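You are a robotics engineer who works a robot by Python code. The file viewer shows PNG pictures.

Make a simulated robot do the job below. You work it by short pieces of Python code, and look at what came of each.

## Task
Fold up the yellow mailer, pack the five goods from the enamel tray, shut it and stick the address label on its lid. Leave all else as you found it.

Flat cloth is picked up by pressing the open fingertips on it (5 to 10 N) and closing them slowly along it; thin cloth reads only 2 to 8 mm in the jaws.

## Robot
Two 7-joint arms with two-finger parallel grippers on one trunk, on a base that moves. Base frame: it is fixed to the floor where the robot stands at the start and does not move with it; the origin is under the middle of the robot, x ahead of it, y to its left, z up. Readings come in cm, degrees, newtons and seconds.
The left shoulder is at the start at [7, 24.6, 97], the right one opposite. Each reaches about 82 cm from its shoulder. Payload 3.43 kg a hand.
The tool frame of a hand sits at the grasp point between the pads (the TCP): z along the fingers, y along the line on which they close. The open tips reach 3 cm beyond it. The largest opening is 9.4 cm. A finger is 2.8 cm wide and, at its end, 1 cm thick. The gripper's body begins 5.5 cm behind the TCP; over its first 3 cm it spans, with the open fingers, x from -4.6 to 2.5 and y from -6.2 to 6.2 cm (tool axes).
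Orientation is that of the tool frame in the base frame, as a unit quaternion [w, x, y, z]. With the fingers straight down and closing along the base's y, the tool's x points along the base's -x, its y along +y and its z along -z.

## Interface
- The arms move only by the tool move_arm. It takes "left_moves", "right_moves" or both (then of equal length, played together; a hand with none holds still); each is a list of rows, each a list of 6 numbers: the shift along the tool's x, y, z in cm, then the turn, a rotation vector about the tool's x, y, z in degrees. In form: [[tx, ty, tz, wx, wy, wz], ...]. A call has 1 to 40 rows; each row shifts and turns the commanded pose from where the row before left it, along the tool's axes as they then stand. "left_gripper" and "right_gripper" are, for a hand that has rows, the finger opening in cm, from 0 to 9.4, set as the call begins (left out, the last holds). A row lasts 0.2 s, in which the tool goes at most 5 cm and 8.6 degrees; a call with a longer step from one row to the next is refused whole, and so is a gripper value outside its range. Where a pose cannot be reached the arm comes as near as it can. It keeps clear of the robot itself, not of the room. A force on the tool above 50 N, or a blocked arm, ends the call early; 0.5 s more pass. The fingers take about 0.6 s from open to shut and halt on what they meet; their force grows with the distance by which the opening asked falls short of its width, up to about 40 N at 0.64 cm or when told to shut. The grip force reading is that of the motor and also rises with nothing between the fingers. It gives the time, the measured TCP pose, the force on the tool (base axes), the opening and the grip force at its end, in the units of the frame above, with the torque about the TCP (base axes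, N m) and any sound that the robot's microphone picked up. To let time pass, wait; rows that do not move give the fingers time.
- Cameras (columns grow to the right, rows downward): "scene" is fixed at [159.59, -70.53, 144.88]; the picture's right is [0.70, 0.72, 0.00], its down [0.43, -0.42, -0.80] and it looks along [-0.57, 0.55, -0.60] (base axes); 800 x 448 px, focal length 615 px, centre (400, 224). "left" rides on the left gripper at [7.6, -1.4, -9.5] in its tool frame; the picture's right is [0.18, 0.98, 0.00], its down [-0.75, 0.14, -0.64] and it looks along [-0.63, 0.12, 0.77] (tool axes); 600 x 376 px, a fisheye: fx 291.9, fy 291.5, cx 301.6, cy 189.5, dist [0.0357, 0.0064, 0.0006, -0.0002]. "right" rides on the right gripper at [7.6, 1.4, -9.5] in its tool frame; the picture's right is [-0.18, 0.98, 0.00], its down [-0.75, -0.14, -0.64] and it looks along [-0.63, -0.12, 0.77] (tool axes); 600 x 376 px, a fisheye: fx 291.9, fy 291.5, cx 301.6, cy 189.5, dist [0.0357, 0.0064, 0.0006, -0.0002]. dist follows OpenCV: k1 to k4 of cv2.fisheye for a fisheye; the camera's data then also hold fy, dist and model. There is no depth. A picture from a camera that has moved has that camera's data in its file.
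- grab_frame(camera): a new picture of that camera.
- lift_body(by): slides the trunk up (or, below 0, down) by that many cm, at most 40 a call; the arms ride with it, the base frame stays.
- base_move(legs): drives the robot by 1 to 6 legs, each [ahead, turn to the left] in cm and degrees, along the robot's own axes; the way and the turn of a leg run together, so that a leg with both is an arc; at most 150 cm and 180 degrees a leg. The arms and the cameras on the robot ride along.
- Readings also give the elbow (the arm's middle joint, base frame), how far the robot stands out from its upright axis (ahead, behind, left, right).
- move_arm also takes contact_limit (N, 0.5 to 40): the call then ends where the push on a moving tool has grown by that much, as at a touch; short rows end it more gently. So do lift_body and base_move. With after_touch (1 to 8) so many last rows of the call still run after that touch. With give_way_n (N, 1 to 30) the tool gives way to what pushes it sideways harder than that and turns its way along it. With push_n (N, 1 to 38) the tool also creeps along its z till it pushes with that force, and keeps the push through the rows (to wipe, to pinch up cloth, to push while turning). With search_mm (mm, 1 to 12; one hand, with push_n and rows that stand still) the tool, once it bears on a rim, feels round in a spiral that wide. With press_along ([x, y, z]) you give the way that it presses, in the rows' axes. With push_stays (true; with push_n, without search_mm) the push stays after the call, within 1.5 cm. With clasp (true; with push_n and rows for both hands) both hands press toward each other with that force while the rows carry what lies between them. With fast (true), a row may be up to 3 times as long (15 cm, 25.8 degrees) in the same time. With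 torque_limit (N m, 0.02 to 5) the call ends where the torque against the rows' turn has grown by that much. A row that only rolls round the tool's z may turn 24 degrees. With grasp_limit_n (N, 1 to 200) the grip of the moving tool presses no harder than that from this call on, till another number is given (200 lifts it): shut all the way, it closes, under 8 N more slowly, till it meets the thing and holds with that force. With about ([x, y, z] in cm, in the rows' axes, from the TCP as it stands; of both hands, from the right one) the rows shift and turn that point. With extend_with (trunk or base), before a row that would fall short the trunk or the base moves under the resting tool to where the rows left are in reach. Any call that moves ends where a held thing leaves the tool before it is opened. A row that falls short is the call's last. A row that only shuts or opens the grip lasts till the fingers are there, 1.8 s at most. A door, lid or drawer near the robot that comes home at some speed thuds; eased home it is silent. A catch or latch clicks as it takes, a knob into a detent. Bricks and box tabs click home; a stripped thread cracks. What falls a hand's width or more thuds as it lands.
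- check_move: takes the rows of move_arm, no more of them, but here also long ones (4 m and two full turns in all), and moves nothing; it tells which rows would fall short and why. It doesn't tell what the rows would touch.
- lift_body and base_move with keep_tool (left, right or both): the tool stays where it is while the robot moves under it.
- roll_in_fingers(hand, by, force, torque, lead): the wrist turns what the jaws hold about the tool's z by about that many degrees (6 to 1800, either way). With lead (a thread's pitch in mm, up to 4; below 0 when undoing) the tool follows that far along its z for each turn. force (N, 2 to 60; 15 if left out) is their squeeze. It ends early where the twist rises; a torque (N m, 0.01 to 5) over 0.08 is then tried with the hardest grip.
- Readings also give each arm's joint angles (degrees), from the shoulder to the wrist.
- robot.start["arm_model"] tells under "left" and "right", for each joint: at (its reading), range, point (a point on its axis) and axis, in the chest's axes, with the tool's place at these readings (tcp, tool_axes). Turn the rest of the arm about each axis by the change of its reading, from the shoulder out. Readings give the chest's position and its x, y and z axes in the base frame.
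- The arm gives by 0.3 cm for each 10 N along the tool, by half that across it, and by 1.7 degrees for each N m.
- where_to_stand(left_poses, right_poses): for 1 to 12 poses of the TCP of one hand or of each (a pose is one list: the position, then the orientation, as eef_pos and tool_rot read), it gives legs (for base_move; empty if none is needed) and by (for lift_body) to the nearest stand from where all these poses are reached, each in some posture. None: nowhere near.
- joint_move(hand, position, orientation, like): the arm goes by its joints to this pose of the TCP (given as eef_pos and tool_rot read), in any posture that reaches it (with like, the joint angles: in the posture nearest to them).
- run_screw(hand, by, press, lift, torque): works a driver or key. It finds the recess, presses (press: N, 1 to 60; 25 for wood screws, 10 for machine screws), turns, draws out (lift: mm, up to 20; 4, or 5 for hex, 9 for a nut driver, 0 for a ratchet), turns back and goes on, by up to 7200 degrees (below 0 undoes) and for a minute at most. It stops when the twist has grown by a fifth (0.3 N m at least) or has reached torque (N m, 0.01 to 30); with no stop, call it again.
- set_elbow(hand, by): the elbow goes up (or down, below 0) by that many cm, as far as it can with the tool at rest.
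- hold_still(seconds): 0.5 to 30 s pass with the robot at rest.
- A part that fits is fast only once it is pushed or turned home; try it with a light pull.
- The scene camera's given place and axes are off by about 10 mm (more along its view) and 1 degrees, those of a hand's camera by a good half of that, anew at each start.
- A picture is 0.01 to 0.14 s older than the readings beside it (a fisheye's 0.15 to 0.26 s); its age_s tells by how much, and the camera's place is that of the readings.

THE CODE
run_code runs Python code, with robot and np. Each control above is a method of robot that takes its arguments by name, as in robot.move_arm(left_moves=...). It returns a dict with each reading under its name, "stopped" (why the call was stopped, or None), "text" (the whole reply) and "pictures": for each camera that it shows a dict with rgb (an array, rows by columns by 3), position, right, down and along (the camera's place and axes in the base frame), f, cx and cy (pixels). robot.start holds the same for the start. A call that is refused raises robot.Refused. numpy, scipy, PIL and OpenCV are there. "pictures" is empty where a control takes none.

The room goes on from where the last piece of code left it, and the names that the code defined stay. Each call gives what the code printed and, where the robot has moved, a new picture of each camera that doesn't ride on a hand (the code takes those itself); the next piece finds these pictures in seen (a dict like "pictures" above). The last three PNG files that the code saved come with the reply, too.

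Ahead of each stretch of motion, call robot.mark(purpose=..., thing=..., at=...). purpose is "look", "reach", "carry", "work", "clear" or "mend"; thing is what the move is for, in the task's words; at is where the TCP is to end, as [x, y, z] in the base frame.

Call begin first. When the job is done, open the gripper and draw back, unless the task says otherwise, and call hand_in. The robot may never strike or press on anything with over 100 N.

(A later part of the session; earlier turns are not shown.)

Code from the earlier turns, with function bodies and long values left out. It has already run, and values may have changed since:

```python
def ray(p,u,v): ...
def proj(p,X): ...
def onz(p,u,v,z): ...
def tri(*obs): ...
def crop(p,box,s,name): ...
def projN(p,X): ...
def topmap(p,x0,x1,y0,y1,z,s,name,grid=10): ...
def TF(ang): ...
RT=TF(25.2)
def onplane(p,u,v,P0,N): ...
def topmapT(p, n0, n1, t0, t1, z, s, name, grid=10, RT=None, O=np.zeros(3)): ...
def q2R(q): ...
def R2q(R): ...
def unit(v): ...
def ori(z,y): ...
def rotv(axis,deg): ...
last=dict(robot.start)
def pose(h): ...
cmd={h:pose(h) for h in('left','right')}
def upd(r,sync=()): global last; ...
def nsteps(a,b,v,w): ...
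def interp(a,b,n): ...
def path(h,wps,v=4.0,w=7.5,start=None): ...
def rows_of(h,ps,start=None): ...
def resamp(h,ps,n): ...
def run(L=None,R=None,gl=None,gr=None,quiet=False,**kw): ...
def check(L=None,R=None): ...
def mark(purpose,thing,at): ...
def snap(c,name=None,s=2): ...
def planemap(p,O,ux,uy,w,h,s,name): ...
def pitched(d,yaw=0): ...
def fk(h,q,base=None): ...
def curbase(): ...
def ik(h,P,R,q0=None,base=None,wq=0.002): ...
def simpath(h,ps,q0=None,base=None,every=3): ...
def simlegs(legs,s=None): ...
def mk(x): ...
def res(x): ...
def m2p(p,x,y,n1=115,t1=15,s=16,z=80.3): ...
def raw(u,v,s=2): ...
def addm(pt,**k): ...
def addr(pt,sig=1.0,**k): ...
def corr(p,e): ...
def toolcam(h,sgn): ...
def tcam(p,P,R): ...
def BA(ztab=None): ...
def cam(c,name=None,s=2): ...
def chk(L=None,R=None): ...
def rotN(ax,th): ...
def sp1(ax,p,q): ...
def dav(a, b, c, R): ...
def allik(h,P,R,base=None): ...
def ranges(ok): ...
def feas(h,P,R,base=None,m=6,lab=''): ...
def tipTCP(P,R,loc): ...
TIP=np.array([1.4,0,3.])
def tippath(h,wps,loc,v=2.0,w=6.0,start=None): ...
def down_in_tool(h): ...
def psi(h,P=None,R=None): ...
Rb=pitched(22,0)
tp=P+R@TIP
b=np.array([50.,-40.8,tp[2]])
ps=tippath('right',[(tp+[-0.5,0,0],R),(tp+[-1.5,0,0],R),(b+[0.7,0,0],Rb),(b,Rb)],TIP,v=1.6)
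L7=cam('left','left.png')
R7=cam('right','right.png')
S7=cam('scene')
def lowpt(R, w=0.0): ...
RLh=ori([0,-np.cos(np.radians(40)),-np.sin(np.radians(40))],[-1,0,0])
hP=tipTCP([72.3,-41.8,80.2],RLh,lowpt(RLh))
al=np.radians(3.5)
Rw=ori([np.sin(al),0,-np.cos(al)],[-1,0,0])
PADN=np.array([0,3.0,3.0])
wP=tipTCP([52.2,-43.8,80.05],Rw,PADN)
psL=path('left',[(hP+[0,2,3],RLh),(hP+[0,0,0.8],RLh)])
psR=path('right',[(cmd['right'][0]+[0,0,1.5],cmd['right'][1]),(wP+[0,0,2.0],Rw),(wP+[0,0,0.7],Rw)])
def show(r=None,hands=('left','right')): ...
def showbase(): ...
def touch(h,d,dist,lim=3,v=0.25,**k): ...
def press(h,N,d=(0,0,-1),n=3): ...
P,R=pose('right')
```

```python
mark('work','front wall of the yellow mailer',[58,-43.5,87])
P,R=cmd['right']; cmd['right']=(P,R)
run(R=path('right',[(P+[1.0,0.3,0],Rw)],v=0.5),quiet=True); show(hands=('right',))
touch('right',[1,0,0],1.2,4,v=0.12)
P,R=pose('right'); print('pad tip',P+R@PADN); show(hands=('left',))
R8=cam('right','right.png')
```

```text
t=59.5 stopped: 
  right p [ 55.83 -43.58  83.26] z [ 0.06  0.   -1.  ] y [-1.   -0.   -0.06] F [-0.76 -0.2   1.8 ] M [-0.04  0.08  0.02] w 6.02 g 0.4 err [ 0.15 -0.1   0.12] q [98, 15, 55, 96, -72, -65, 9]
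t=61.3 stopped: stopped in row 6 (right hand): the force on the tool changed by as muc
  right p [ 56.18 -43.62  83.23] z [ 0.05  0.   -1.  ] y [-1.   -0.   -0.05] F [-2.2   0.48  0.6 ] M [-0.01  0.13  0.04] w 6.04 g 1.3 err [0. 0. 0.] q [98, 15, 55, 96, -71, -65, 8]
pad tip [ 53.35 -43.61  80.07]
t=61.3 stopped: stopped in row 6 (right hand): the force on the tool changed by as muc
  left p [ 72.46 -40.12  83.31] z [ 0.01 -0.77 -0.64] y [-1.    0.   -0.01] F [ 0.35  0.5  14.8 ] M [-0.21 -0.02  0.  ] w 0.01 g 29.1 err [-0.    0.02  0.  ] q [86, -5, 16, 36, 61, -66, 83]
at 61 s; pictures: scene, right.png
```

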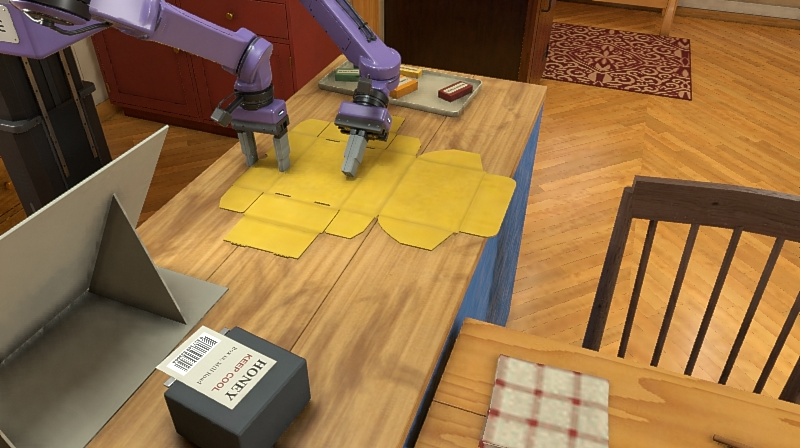

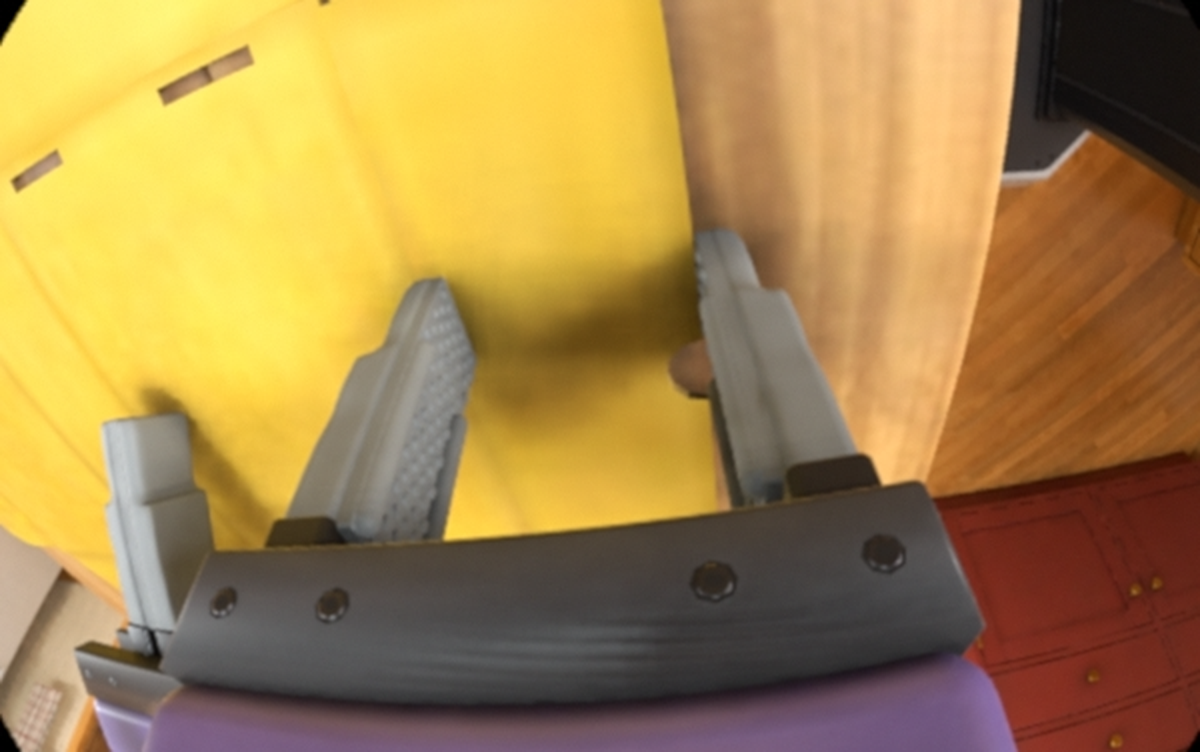

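```python
P,R=cmd['right']; Lw=7.0
ps=[(P,R)]*2+[(P+[Lw*(1-np.cos(a)),0,Lw*np.sin(a)],R) for a in np.radians([1,2.5,4.5,7,10,13,16,19,22,25])]+[(P+[Lw*(1-np.cos(np.radians(25))),0,Lw*np.sin(np.radians(25))],R)]*2
run(R=ps,push_n=6,press_along=[float(x) for x in R.T@[1,0,0]])
P2,R=pose('right'); print('pad tip',P2+R@PADN)
R8=cam('right','right.png'); crop(cam('scene'),(190,60,420,270),5,'a.png')
```

```text
t=64.5 stopped: 
  left p [ 72.5  -40.14  83.31] z [ 0.01 -0.77 -0.64] y [-1.    0.   -0.01] F [-1.15 -0.56 15.8 ] M [-0.22 -0.01  0.01] w 0.01 g 29.3 err [0.04 0.01 0.  ] q [86, -5, 16, 36, 61, -66, 83]
  right p [ 58.19 -43.7   86.14] z [ 0.06  0.   -1.  ] y [-1.   -0.   -0.06] F [ 0.18 -0.09  0.  ] M [0.   0.   0.01] w 6.01 g 0.2 err [0. 0. 0.] q [100, 16, 56, 94, -66, -68, 4]
pad tip [ 55.37 -43.69  82.97]
at 64 s; pictures: scene, right.png, a.png
```

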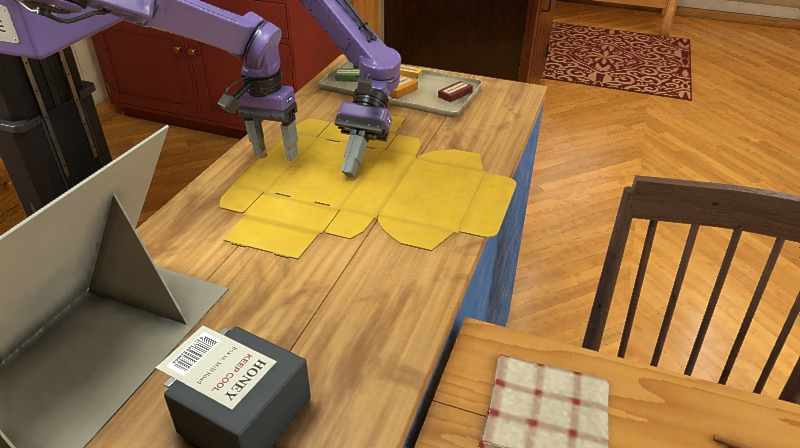

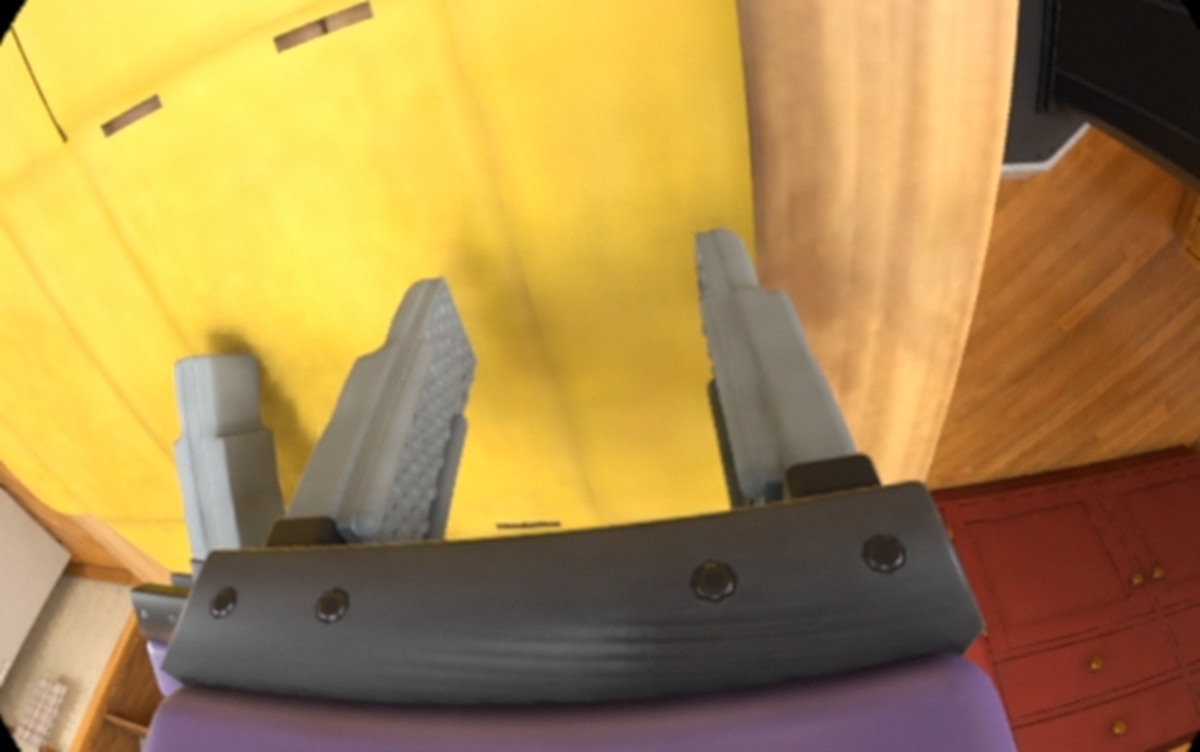

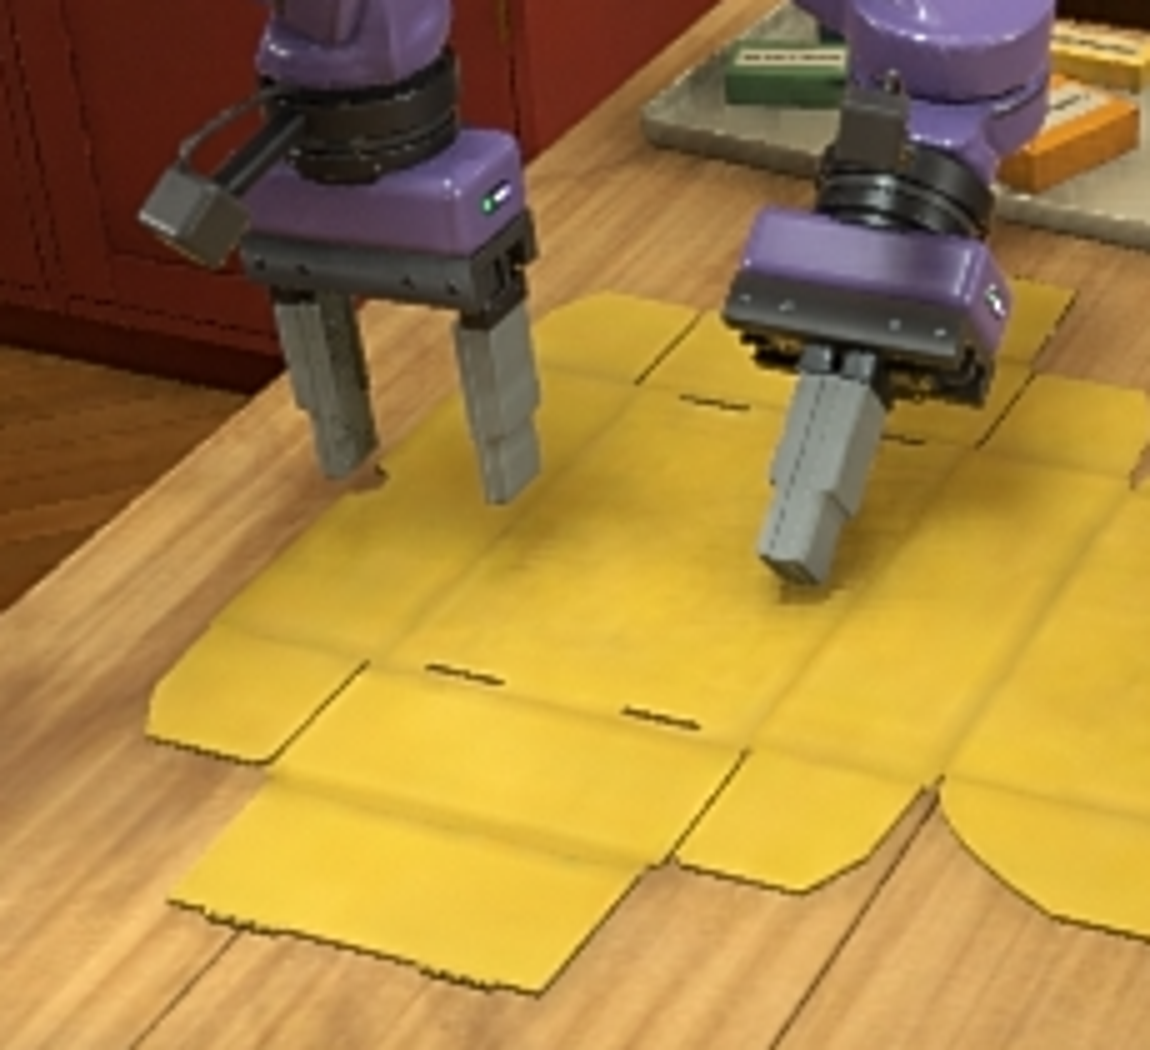

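```python
def Rn(p): return ori([np.sin(np.radians(p)),0,-np.cos(np.radians(p))],[-1,0,0])
Rh=Rn(35)
psR=tippath('right',[([50,-43.6,83.5],Rn(12)),([38.0,-43.6,82.5],Rh)],PADN,v=3.5)
print(chk(R=psR+tippath('right',[([38.5,-43.6,78.7],Rh),([41.2,-43.6,78.7],Rh),([43,-43.6,83],Rh),([46,-43.6,82.5],Rn(10)),([48,-43.6,82],Rn(-25))],PADN,v=10,w=30,start=psR[-1])))
simpath('right',psR)
P,R=cmd['left']
psL=path('left',[(P+[-0.3,0,0],R),(P+[-12.7,0,0],R),(P+[-13,0,0],R)],v=0.8); simpath('left',psL,every=5);
```

```text
right hand would fall short: row 6 (row 6: the arm would meet the robot's body; short by 0.6 cm and 1.0 degrees; another posture of the arm reaches the last pose; with extend_with the robot looks for a place from which the rows are in reach)
right 0 [ 55.26 -43.65  86.61] e0.00 [104.  17.  54. 104. -74. -65.  15.] elb [ 46. -71. 124.]
right 3 [ 45.55 -43.6   86.95] e0.00 [ 109.   11.   50.  127. -100.  -74.   58.] elb [ 46. -68. 126.]
right 5 [ 38.74 -43.6   86.68] e0.00 [ 108.   -5.   49.  136. -102.  -93.   91.] elb [ 46. -60. 125.]
left 0 [ 72.16 -40.14  83.31] e0.00 [ 87.  -5.  16.  38.  61. -65.  82.] elb [ 45. -19. 114.]
left 5 [ 68.29 -40.14  83.31] e0.00 [ 96.  -2.  17.  58.  63. -56.  70.] elb [ 45. -18. 119.]
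left 10 [ 64.41 -40.14  83.31] e0.00 [101.   1.  19.  72.  64. -48.  60.] elb [ 45. -16. 121.]
left 15 [ 60.54 -40.14  83.31] e0.00 [105.   4.  21.  84.  66. -42.  51.] elb [ 45. -15. 123.]
left 17 [ 59.46 -40.14  83.31] e0.00 [105.   5.  22.  86.  67. -40.  48.] elb [ 45. -14. 123.]
at 64 s; pictures: scene
```

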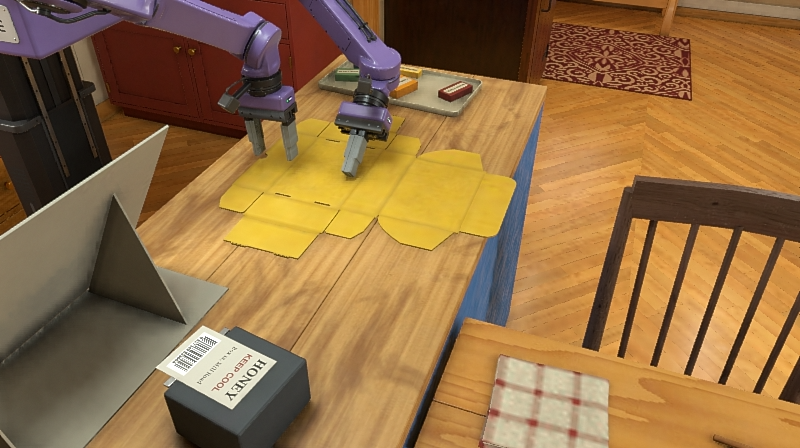

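```python
Rh=Rn(30)
psR=tippath('right',[([50,-43.6,83.5],Rn(12)),([41.2,-43.6,82.2],Rh)],PADN,v=3.5)
t1=chk(R=psR+tippath('right',[([41.2,-43.6,78.7],Rh),([43.5,-43.6,78.7],Rh),([45,-43.6,83],Rh),([48,-43.6,82.5],Rn(10)),([50,-43.6,82],Rn(-25))],PADN,v=10,w=30,start=psR[-1])); print(t1)
if 'every' in t1:
    mark('mend','front wall of the yellow mailer',psR[-1][0])
    run(R=psR)
    P,R=cmd['left']
    psL=path('left',[(P+[-0.3,0,0],R),(P+[-10.2,0,0],R),(P+[-10.5,0,0],R)],v=0.8)
    mark('carry','yellow mailer, drawn over the near edge',psL[-1][0])
    run(L=psL,push_n=15,push_stays=True,press_along=down_in_tool('left'))
    R9=cam('right','right.png'); S9=cam('scene'); topmapT(S9,35,95,-72,-8,80.2,16,'a.png',5,RT)
```

```text
every row is in reach
t=66.0 stopped: 
  left p [ 72.45 -40.16  83.31] z [ 0.   -0.77 -0.63] y [-1.    0.   -0.01] F [-0.03  1.12 16.6 ] M [-0.2   0.02  0.  ] w 0.01 g 29.4 err [-0.02 -0.01  0.  ] q [86, -5, 16, 36, 61, -66, 83]
  right p [ 42.24 -43.63  86.17] z [ 0.51 -0.   -0.86] y [-0.86 -0.01 -0.51] F [-0.14  0.4  -0.1 ] M [ 0.01 -0.04  0.02] w 6.01 g 0.0 err [-0.05 -0.03 -0.13] q [111, -1, 47, 132, -105, -80, 78]
t=69.5 stopped: 
  left p [ 62.08 -40.35  83.35] z [ 0.   -0.77 -0.64] y [-1.    0.   -0.01] F [ 0.72 -0.34 12.8 ] M [-0.22 -0.02  0.  ] w 0.01 g 29.4 err [0. 0. 0.] q [103, 4, 21, 80, 64, -43, 54]
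  right p [ 42.27 -43.54  86.18] z [ 0.5  -0.   -0.86] y [-0.86 -0.01 -0.5 ] F [ 1.03 -0.15 -0.5 ] M [-0.02 -0.04  0.02] w 6.01 g 0.0 err [-0.02  0.06 -0.12] q [111, -1, 47, 132, -105, -80, 77]
at 70 s; pictures: scene, right.png, a.png
```

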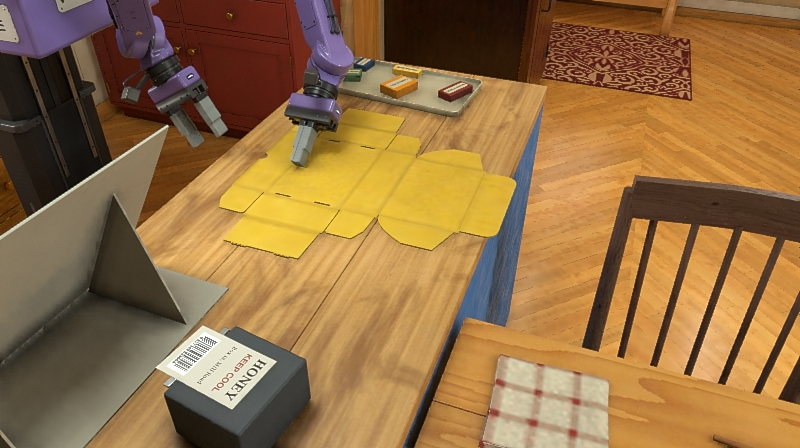

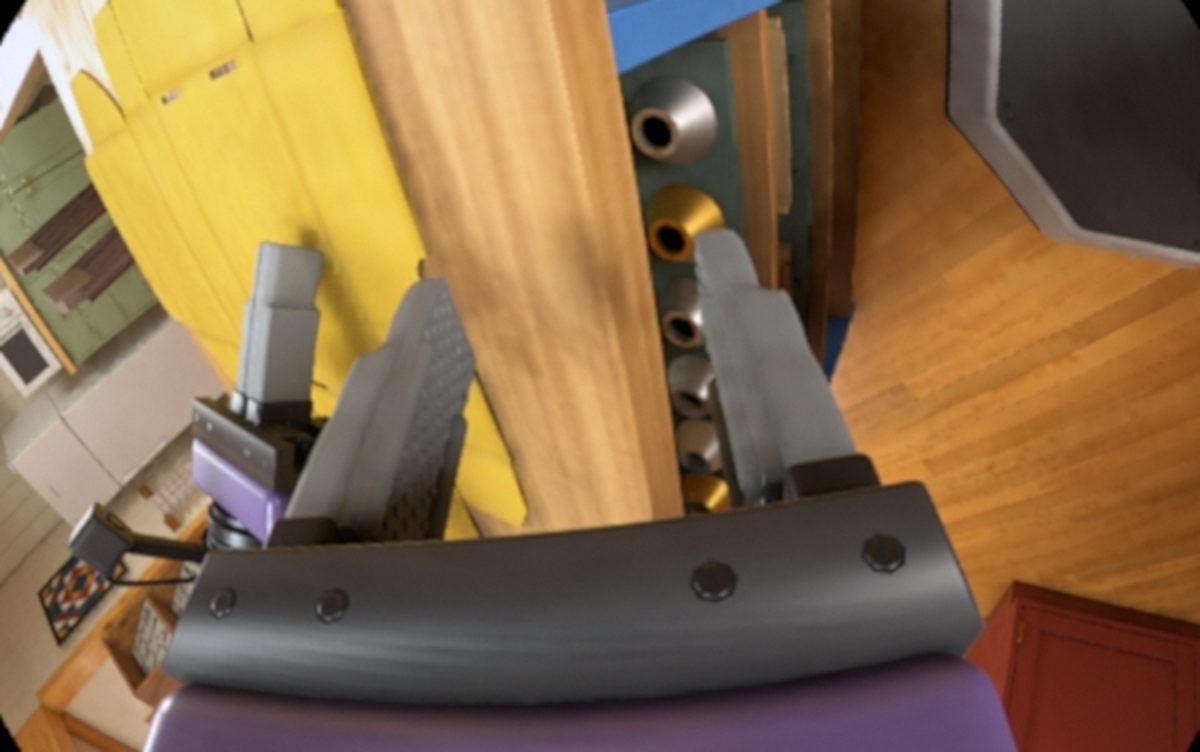

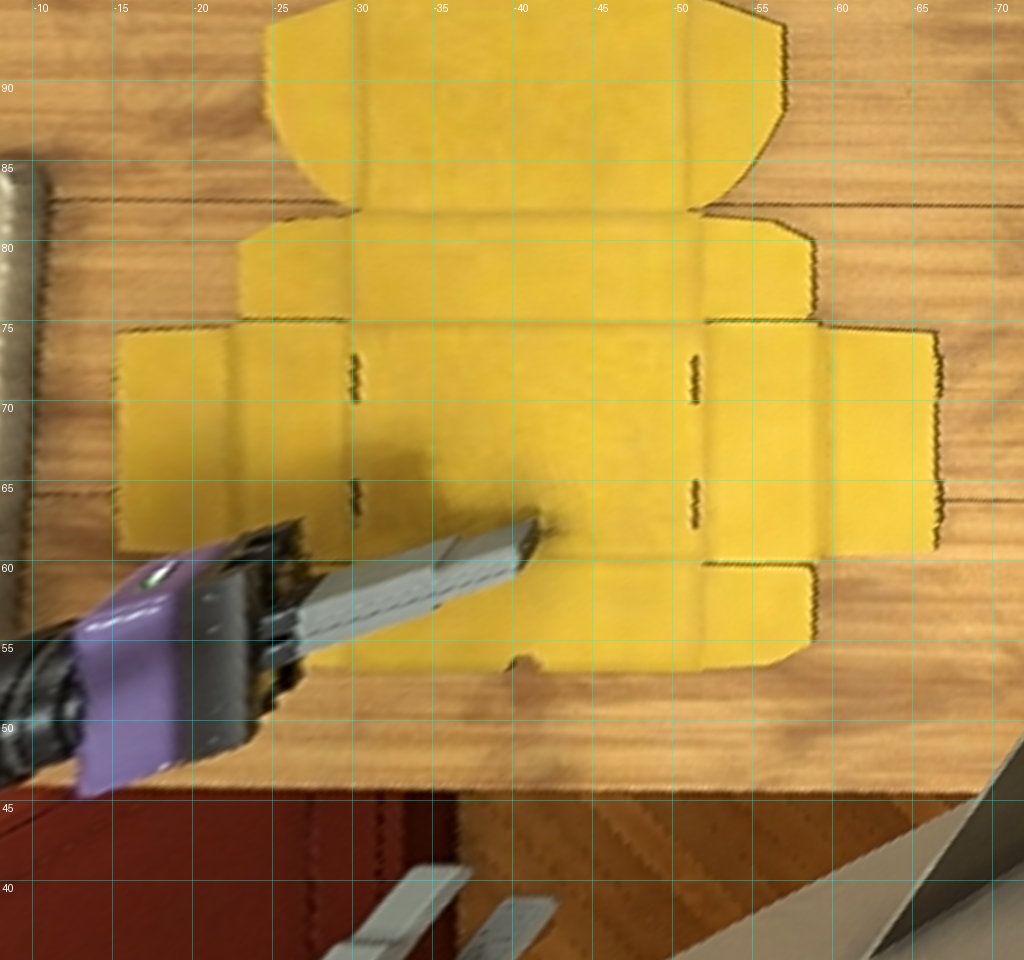

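```python
def easel_pts(dt=-42.1):
    o=[]
    for s in np.linspace(0,1,12):
        for t in np.linspace(-34.1,-76,16): o.append([48.75+15*s+(t+34)*0.026,t+dt,80.2+26.2*s])
    return np.array(o)
EP=easel_pts()
def segd(X,a,b):
    s=np.clip((X-a)@(b-a)/((b-a)@(b-a)),0,1); return np.linalg.norm(X-a-s[:,None]*(b-a),axis=1).min()
def armclear(h,q,X,base=None):
    p,R,pts=fk(h,q,base); cy=1.4 if h=='right' else -1.4
    return min(segd(X,pts[1],pts[3])-6,segd(X,pts[3],pts[5])-5,segd(X,pts[5],p-R[:,2]*10)-5,segd(X,p+R@[0,-4,-8],p+R@[0,4,-8])-3.8,segd(X,p+R@[3,0,-12],p+R@[8.5,cy,-10.5])-2)
def simpath(h,ps,q0=None,base=None,every=3):
    q=q0; mc=99
    for i,(P,R) in enumerate(ps):
        q,e=ik(h,P,R,q,base); c=armclear(h,q,EP,base); mc=min(mc,c)
        if i%every==0 or i==len(ps)-1 or e>0.3: print(h,i,P,'e%.2f'%e,np.round(q),'elb',np.round(fk(h,q,base)[2][3]),'easel %.1f'%c)
    print('min easel clearance %.1f'%mc); return q
PADF=np.array([0,-3.0,3.0]); Rk=Rn(-3.5)
tl,tr=-19.8,-61.5
psR=tippath('right',[([62,-55,86],Rn(10)),([75.8,tr,82],Rk),([75.8,tr,80.7],Rk)],PADF,v=4.2)
psL=tippath('left',[(cmd['left'][0]+cmd['left'][1]@PADF+[1,1.5,2],cmd['left'][1]),([75.8,tl,82.5],Rk),([75.8,tl,80.7],Rk)],PADF,v=4.2)
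pR=tippath('right',[([75.8,tr,80.],Rk),([63.7,tr,80.],Rk)],PADF,start=psR[-1]); pL=tippath('left',[([75.8,tl,80.],Rk),([63.7,tl,80.],Rk)],PADF,start=psL[-1])
check(L=psL,R=psR); print(chk(R=psR+pR),chk(L=psL+pL)); simpath('right',psR+pR); simpath('left',psL+pL);
```

```text
every row is in reach
every row is in reach every row is in reach
right 0 [ 45.51 -45.88  86.74] e0.00 [ 113.    9.   45.  131. -106.  -71.   64.] elb [ 45. -68. 128.] easel 23.6
right 3 [ 55.24 -52.72  88.03] e0.00 [116.  28.  42. 118. -87. -56.  16.] elb [ 43. -77. 128.] easel 14.3
right 6 [ 65.73 -58.25  86.83] e0.00 [104.  31.  49.  88. -60. -65. -21.] elb [ 44. -78. 123.] easel 8.5
right 9 [ 72.99 -61.5   83.88] e0.00 [ 90.  21.  57.  53. -44. -79. -40.] elb [ 46. -73. 117.] easel 5.0
right 12 [ 69.53 -61.5   83.18] e0.00 [ 93.  27.  54.  67. -49. -74. -35.] elb [ 45. -76. 118.] easel 4.6
right 15 [ 64.35 -61.5   83.18] e0.00 [ 98.  34.  50.  84. -55. -69. -28.] elb [ 44. -79. 120.] easel 5.5
right 17 [ 60.89 -61.5   83.18] e0.00 [101.  37.  48.  93. -60. -66. -22.] elb [ 43. -81. 121.] easel 5.0
min easel clearance 4.6
left 0 [ 63.08 -38.85  85.35] e0.00 [106.   5.  20.  80.  63. -46.  57.] elb [ 45. -14. 124.] easel 38.3
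left 3 [ 66.38 -32.36  85.68] e0.00 [111.  -3.   7.  75.  56. -51.  74.] elb [ 45. -18. 126.] easel 41.2
left 6 [ 69.68 -26.03  85.81] e0.00 [110. -10.  -5.  65.  49. -59.  89.] elb [ 45. -21. 125.] easel 44.3
left 9 [ 72.99 -19.8   85.68] e0.00 [101. -13. -16.  48.  41. -69. 104.] elb [ 45. -22. 121.] easel 48.2
left 12 [ 71.26 -19.8   83.18] e0.00 [101. -14. -16.  54.  41. -63. 100.] elb [ 45. -22. 121.] easel 48.1
left 15 [ 66.07 -19.8   83.18] e0.00 [111. -17. -13.  74.  41. -51.  91.] elb [ 44. -24. 126.] easel 47.0
left 18 [ 60.89 -19.8   83.18] e0.00 [118. -18.  -9.  90.  42. -42.  84.] elb [ 43. -25. 129.] easel 46.2
min easel clearance 38.3
at 70 s; pictures: scene
```

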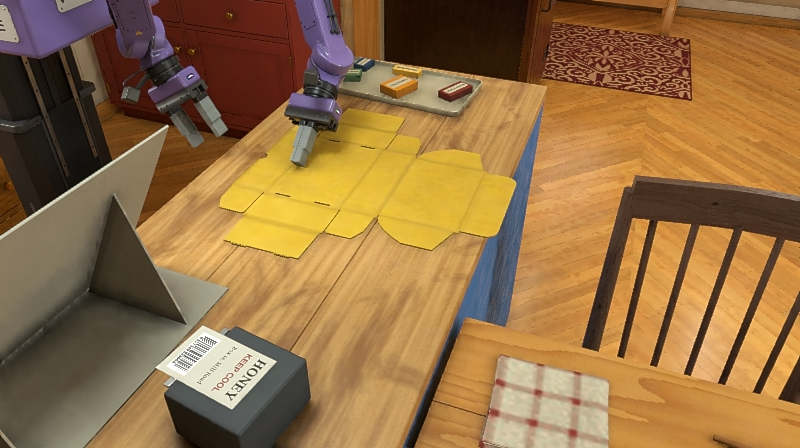

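```python
mark('mend','yellow mailer, drawn over the near edge',psL[-1][0])
upd(robot.set_elbow(hand='left',by=-6),('left',)); print(psi('left'))
psL=tippath('left',[(cmd['left'][0]+cmd['left'][1]@PADF+[1,1.5,2],cmd['left'][1]),([75.8,tl,82.5],Rk),([75.8,tl,80.7],Rk)],PADF,v=4.2)
run(L=psL,R=psR,gl=6.0); showbase()
touch('right',[0,0,-1],1.2,2.5,v=0.2); touch('left',[0,0,-1],1.2,2.5,v=0.2)
for h in('left','right'): P,R=pose(h); print(h,P+R@PADF)
cam('left','left.png'); cam('right','right.png');
```

```text
(np.int64(3), 56)
t=73.9 stopped: 
  left p [ 72.92 -19.7   83.63] z [-0.07  0.01 -1.  ] y [-1.   -0.01  0.07] F [ 0.29 -1.02  0.7 ] M [ 0.03 -0.   -0.01] w 5.99 g 0.1 err [-0.07  0.1  -0.25] q [98, 2, 16, 46, 0, -69, 119]
  right p [ 73.08 -61.41  83.83] z [-0.05 -0.   -1.  ] y [-1.    0.01  0.05] F [ 0.03  0.54 -0.3 ] M [ 0.01 -0.02  0.  ] w 6.01 g 0.1 err [ 0.09  0.09 -0.05] q [92, 20, 52, 53, -41, -76, -41]
  base [ 10.23 -41.63] 1.6 chest z 118.38 out [70.3, 27.2, 31.0, 40.0]
t=75.6 stopped: stopped in row 6 (right hand): the force on the tool changed by as muc
  right p [ 72.92 -61.48  83.2 ] z [-0.05 -0.   -1.  ] y [-1.    0.01  0.05] F [-0.14  0.18  0.3 ] M [ 0.01 -0.    0.  ] w 6.01 g 0.0 err [0. 0. 0.] q [91, 20, 51, 52, -41, -76, -42]
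t=76.8 stopped: stopped in row 4 (left hand): the force on the tool changed by as much
  left p [ 73.02 -19.74  83.27] z [-0.07  0.01 -1.  ] y [-1.   -0.    0.07] F [-0.14  0.18  0.8 ] M [-0.01 -0.03  0.  ] w 5.99 g 0.1 err [0. 0. 0.] q [98, 2, 16, 45, 0, -68, 119]
left [ 75.82 -19.7   80.07]
right [ 75.74 -61.49  80.04]
at 77 s; pictures: scene, left.png, right.png
```

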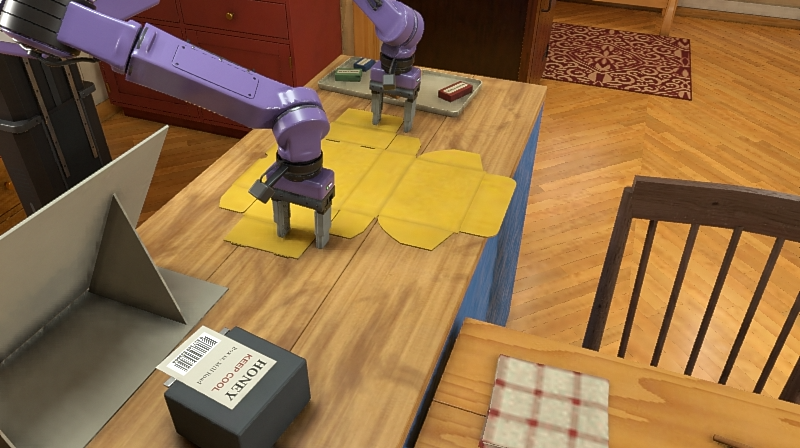

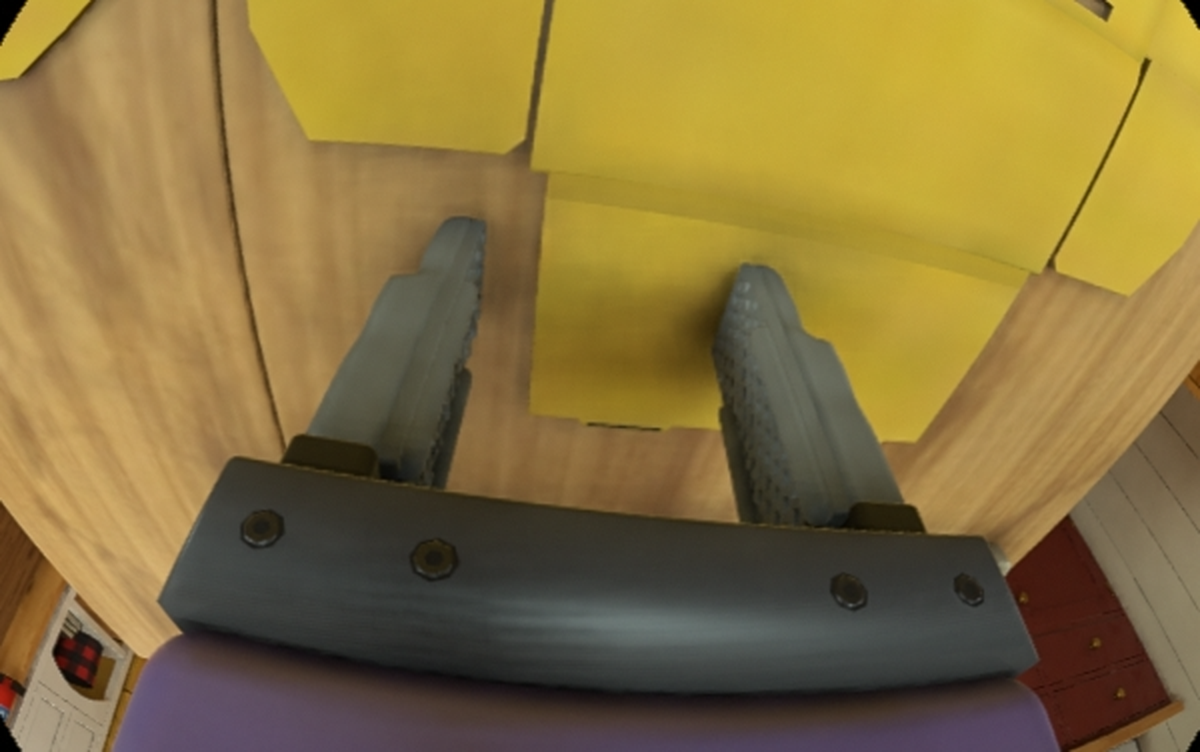

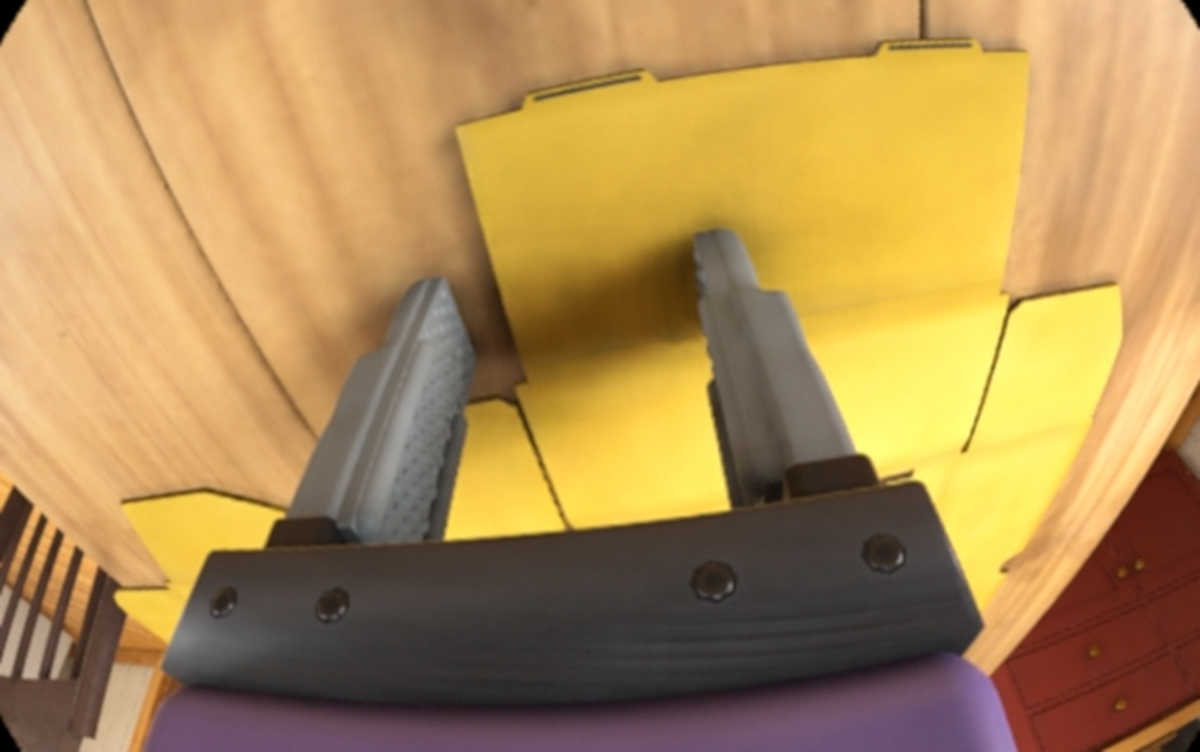

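```python
def rel(h,ds,v=1.2):
    P,R=cmd[h]; return path(h,[(P+np.array(d,float),R) for d in ds],v=v)
ds=[[-0.5,0,-0.12],[-1.5,0,-0.12],[-11.4,0,-0.12],[-11.9,0,-0.12]]
mark('carry','yellow mailer, drawn over the near edge',cmd['right'][0]+ds[-1])
run(L=rel('left',ds),R=rel('right',ds))
for h in('left','right'): P,R=pose(h); print(h,P+R@PADF)
L10=cam('left','left.png'); R10=cam('right','right.png'); S9=cam('scene'); topmapT(S9,35,95,-72,-8,80.2,16,'a.png',5,RT)
```

```text
t=79.6 stopped: 
  left p [ 60.95 -19.81  83.19] z [-0.07  0.01 -1.  ] y [-1.   -0.01  0.07] F [0.48 0.55 1.  ] M [-0.01 -0.07  0.02] w 6.0 g 0.0 err [-0.18 -0.06  0.04] q [118, 4, 10, 90, -10, -40, 118]
  right p [ 61.06 -61.41  83.17] z [-0.05 -0.   -1.  ] y [-1.    0.01  0.05] F [1.92 0.09 2.4 ] M [ 0.02 -0.09  0.01] w 6.02 g 0.8 err [0.04 0.07 0.09] q [106, 34, 41, 93, -57, -61, -25]
left [ 63.74 -19.76  80.  ]
right [ 63.91 -61.44  80.02]
at 80 s; pictures: scene, left.png, right.png, a.png
```

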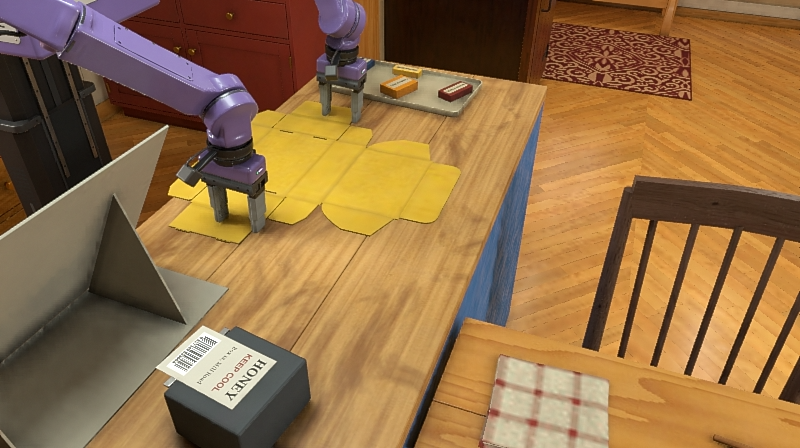

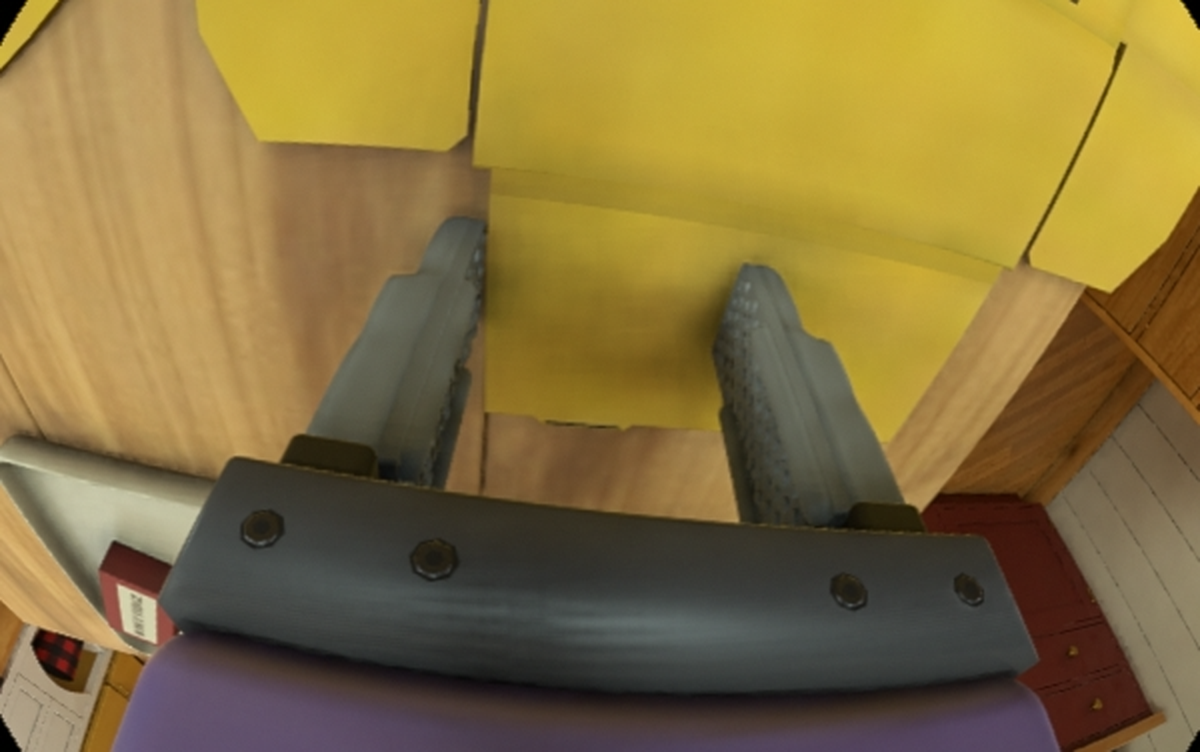

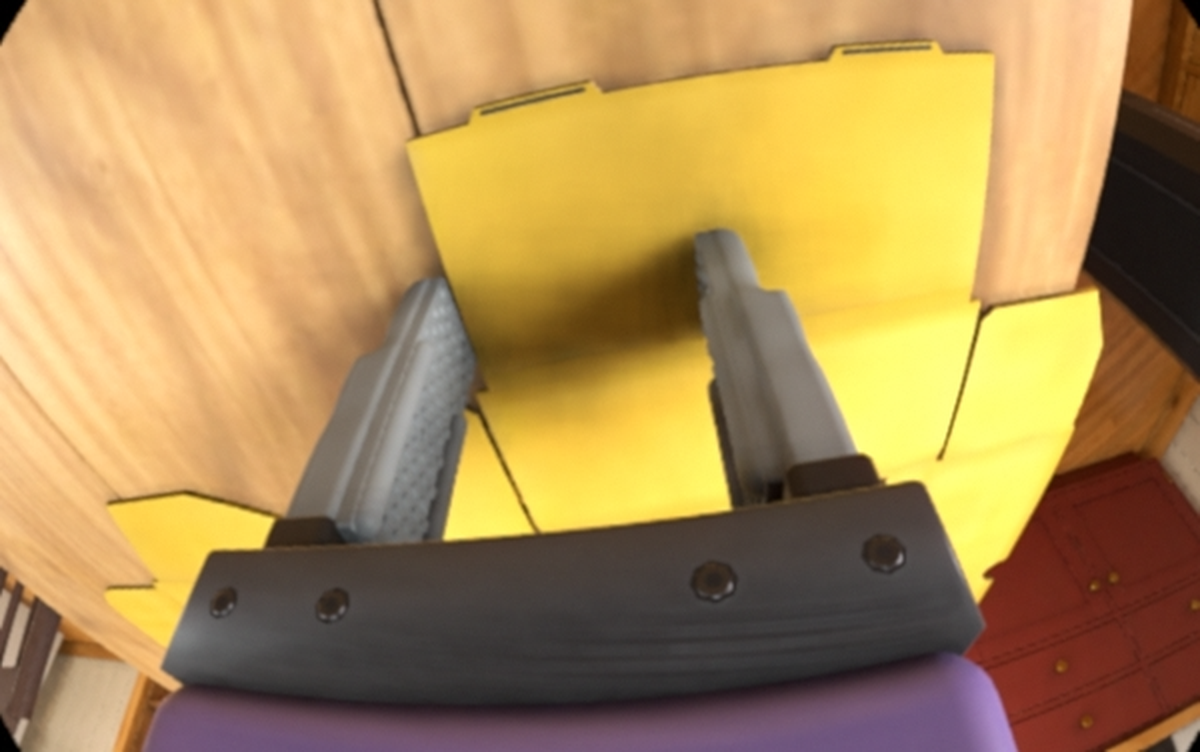

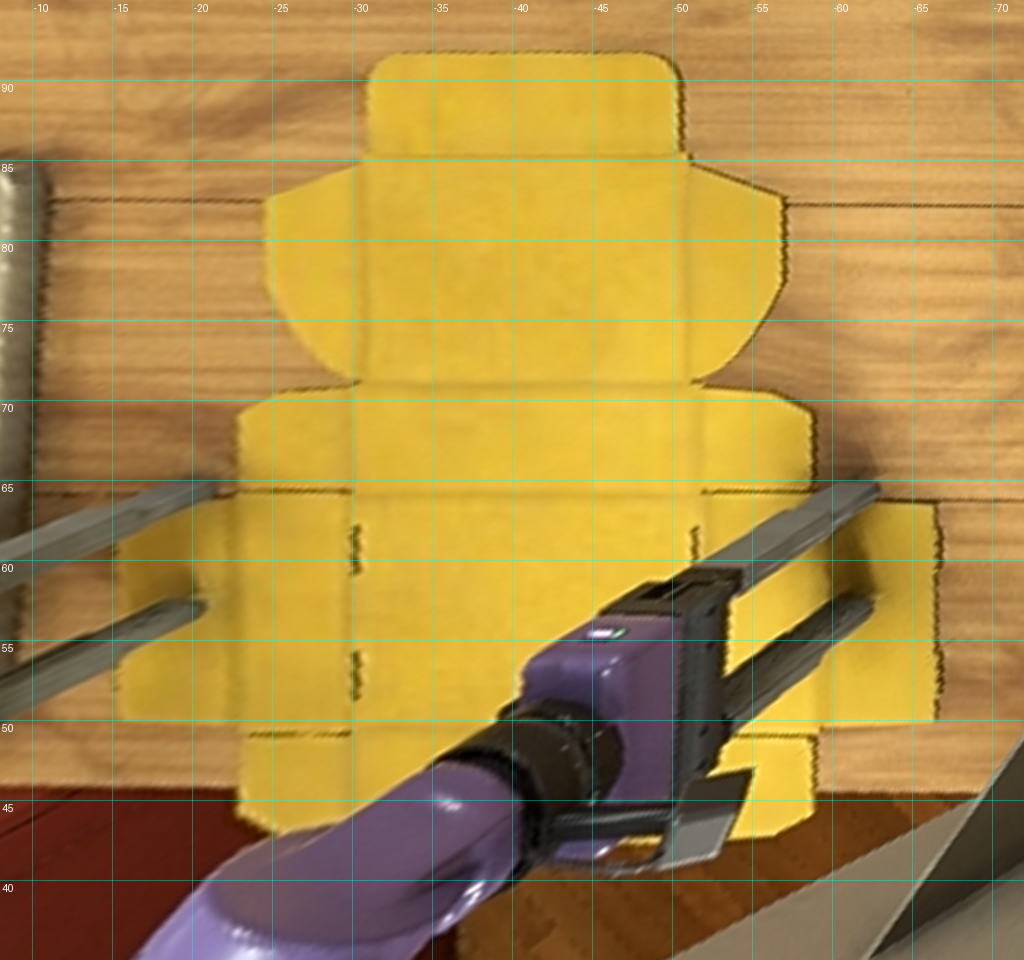

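```python
Cf=np.array([49.55,-43.6,80.15]); LW=7.05
def hookpose(th,p,s):
    Ee=Cf+LW*np.array([-np.cos(np.radians(th)),0,np.sin(np.radians(th))]); R=Rn(p)
    return (Ee+R[:,2]*s-R@PADN,R)
hP=tipTCP([61.6,-42.2,80.3],RLh,lowpt(RLh))
psL=path('left',[(cmd['left'][0]+[0.4,0,2],cmd['left'][1]),(hP+[0,3,3],RLh),(hP+[0,0,0.7],RLh)])
h0=hookpose(0,30,2.0)
psR=path('right',[(cmd['right'][0]+[0.4,0,2.5],cmd['right'][1]),(np.array([50,-50,87.]),Rn(15)),(h0[0]+[-1.8,0,4.3],h0[1]),(h0[0]+[-1.8,0,1.5],h0[1]),(h0[0]+[-0.6,0,0],h0[1])])
r=check(L=psL,R=psR); simpath('right',psR);
if 'every' in r['text']:
    mark('reach','front wall of the yellow mailer',h0[0])
    run(L=psL,R=psR,gl=0)
    touch('left',[0,0,-1],1.4,4,v=0.3); press('left',15)
    R11=cam('right','right.png')
```

```text
every row is in reach
right 0 [ 61.42 -61.48  85.58] e0.00 [109.  35.  41.  95. -54. -64. -24.] elb [ 43. -80. 124.] easel 4.7
right 3 [ 54.57 -54.59  86.43] e0.00 [116.  29.  38. 116. -79. -53.   7.] elb [ 43. -78. 128.] easel 12.3
right 6 [ 47.6  -47.87  86.94] e0.00 [ 115.   16.   43.  129. -101.  -62.   49.] elb [ 45. -71. 129.] easel 21.9
right 9 [ 42.8  -43.6   84.02] e0.00 [ 108.   -2.   45.  129. -108.  -78.   78.] elb [ 46. -62. 125.] easel 23.5
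right 10 [ 44.   -43.6   82.52] e0.00 [ 106.   -2.   43.  126. -110.  -77.   76.] elb [ 46. -62. 124.] easel 22.6
min easel clearance 4.7
t=83.1 stopped: 
  left p [ 61.43 -40.68  84.02] z [ 0.   -0.76 -0.65] y [-1. -0. -0.] F [-0.13 -0.27 -0.2 ] M [-0.01 -0.02  0.01] w 0.0 g 30.9 err [-0.17  0.13  0.02] q [90, 23, 50, 82, 2, -31, 88]
  right p [ 44.   -43.54  82.54] z [ 0.5  -0.   -0.87] y [-0.87 -0.   -0.5 ] F [0.03 0.54 0.2 ] M [ 0.   -0.01 -0.04] w 6.03 g 0.1 err [0.   0.06 0.02] q [108, -6, 40, 125, -111, -73, 78]
t=84.7 stopped: stopped in row 5 (left hand): the force on the tool changed by as much
  left p [ 61.47 -40.71  83.36] z [ 0.   -0.76 -0.65] y [-1. -0.  0.] F [ 0.72 -0.12  1.4 ] M [-0.02 -0.01 -0.01] w 0.0 g 31.0 err [0. 0. 0.] q [89, 23, 50, 81, 3, -32, 87]
t=85.5 stopped: 
  left p [ 61.51 -40.75  83.33] z [ 0.   -0.77 -0.64] y [-1. -0. -0.] F [-0.37  0.62 13.1 ] M [-0.18 -0.    0.04] w 0.0 g 31.2 err [0. 0. 0.] q [89, 23, 50, 80, 3, -32, 86]
at 86 s; pictures: scene, right.png
```

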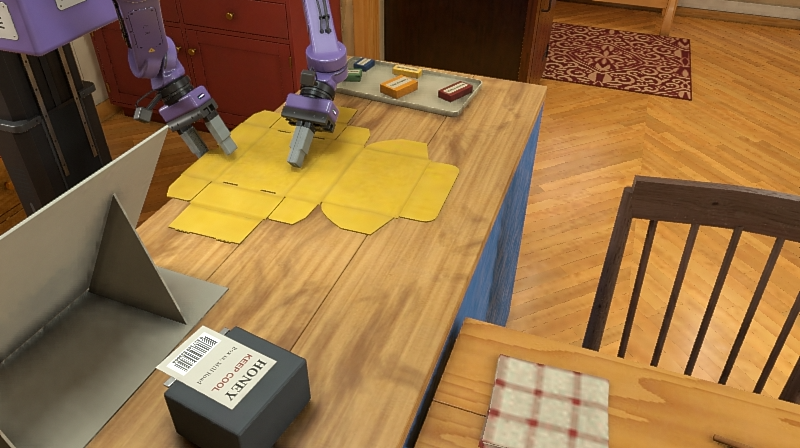

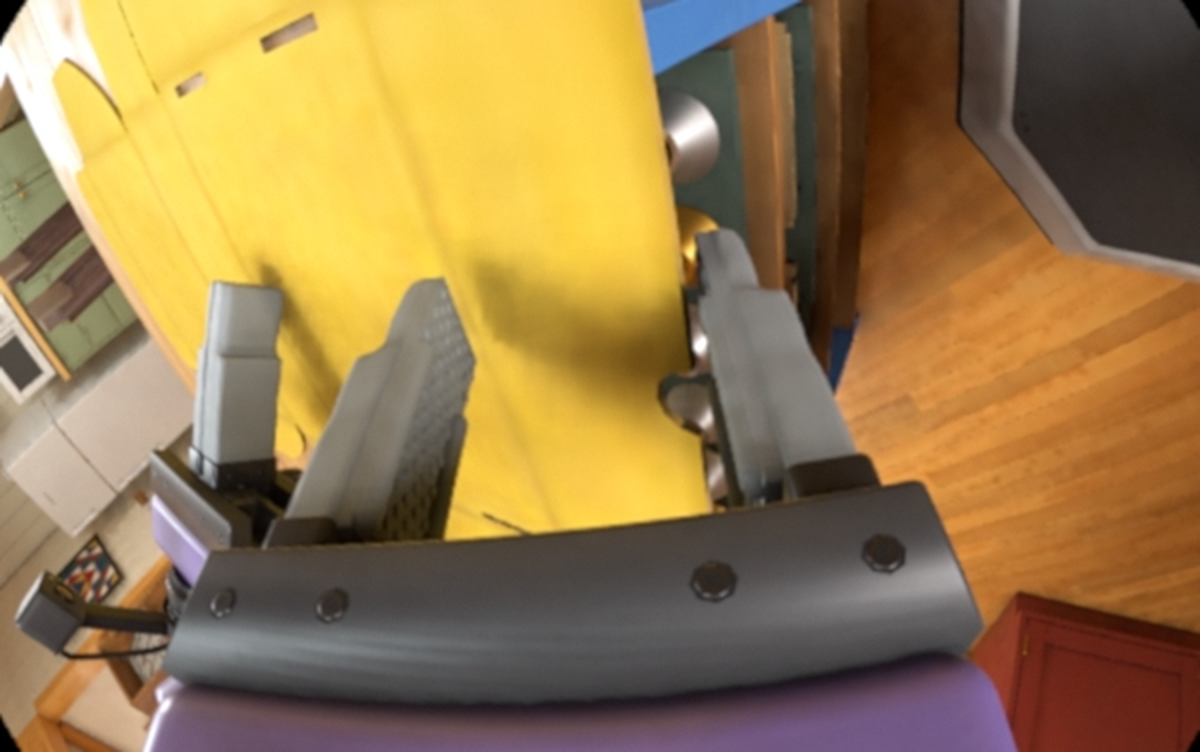

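```python
def wrench(h):
    return RT.T@np.array(last[h+'_ft_force']),RT.T@np.array(last[h+'_wrist_torque'])
def momabout(h,C):
    F,M=wrench(h); return M+np.cross((pose(h)[0]-C)/100,F)
mark('work','front wall of the yellow mailer',[49.55,-43.6,84.5])
ps=[hookpose(th,30,2.0) for th in (0,4,9,15,21,27,32,35)]; ps=[(p+[-0.1,0,0],R) for p,R in ps]
run(R=ps+[ps[-1]]*3); print('crease moment',momabout('right',Cf))
R11=cam('right','right.png'); crop(cam('scene'),(130,60,400,270),5,'a.png')
```

```text
t=87.8 stopped: 
  left p [ 61.54 -40.72  83.46] z [ 0.01 -0.77 -0.63] y [-1.   -0.01 -0.01] F [ 3.04  0.12 15.5 ] M [-0.23 -0.06  0.02] w 0.0 g 31.1 err [0.04 0.03 0.13] q [89, 23, 51, 80, 3, -32, 86]
  right p [ 45.31 -43.7   86.7 ] z [ 0.49 -0.   -0.87] y [-0.87 -0.01 -0.49] F [-7.49  0.98 -1.9 ] M [-0.    0.18  0.08] w 6.1 g 3.3 err [-0.46 -0.1   0.14] q [116, -1, 44, 128, -106, -69, 71]
crease moment [-0.07 -0.39  0.03]
at 88 s; pictures: scene, right.png, a.png
```

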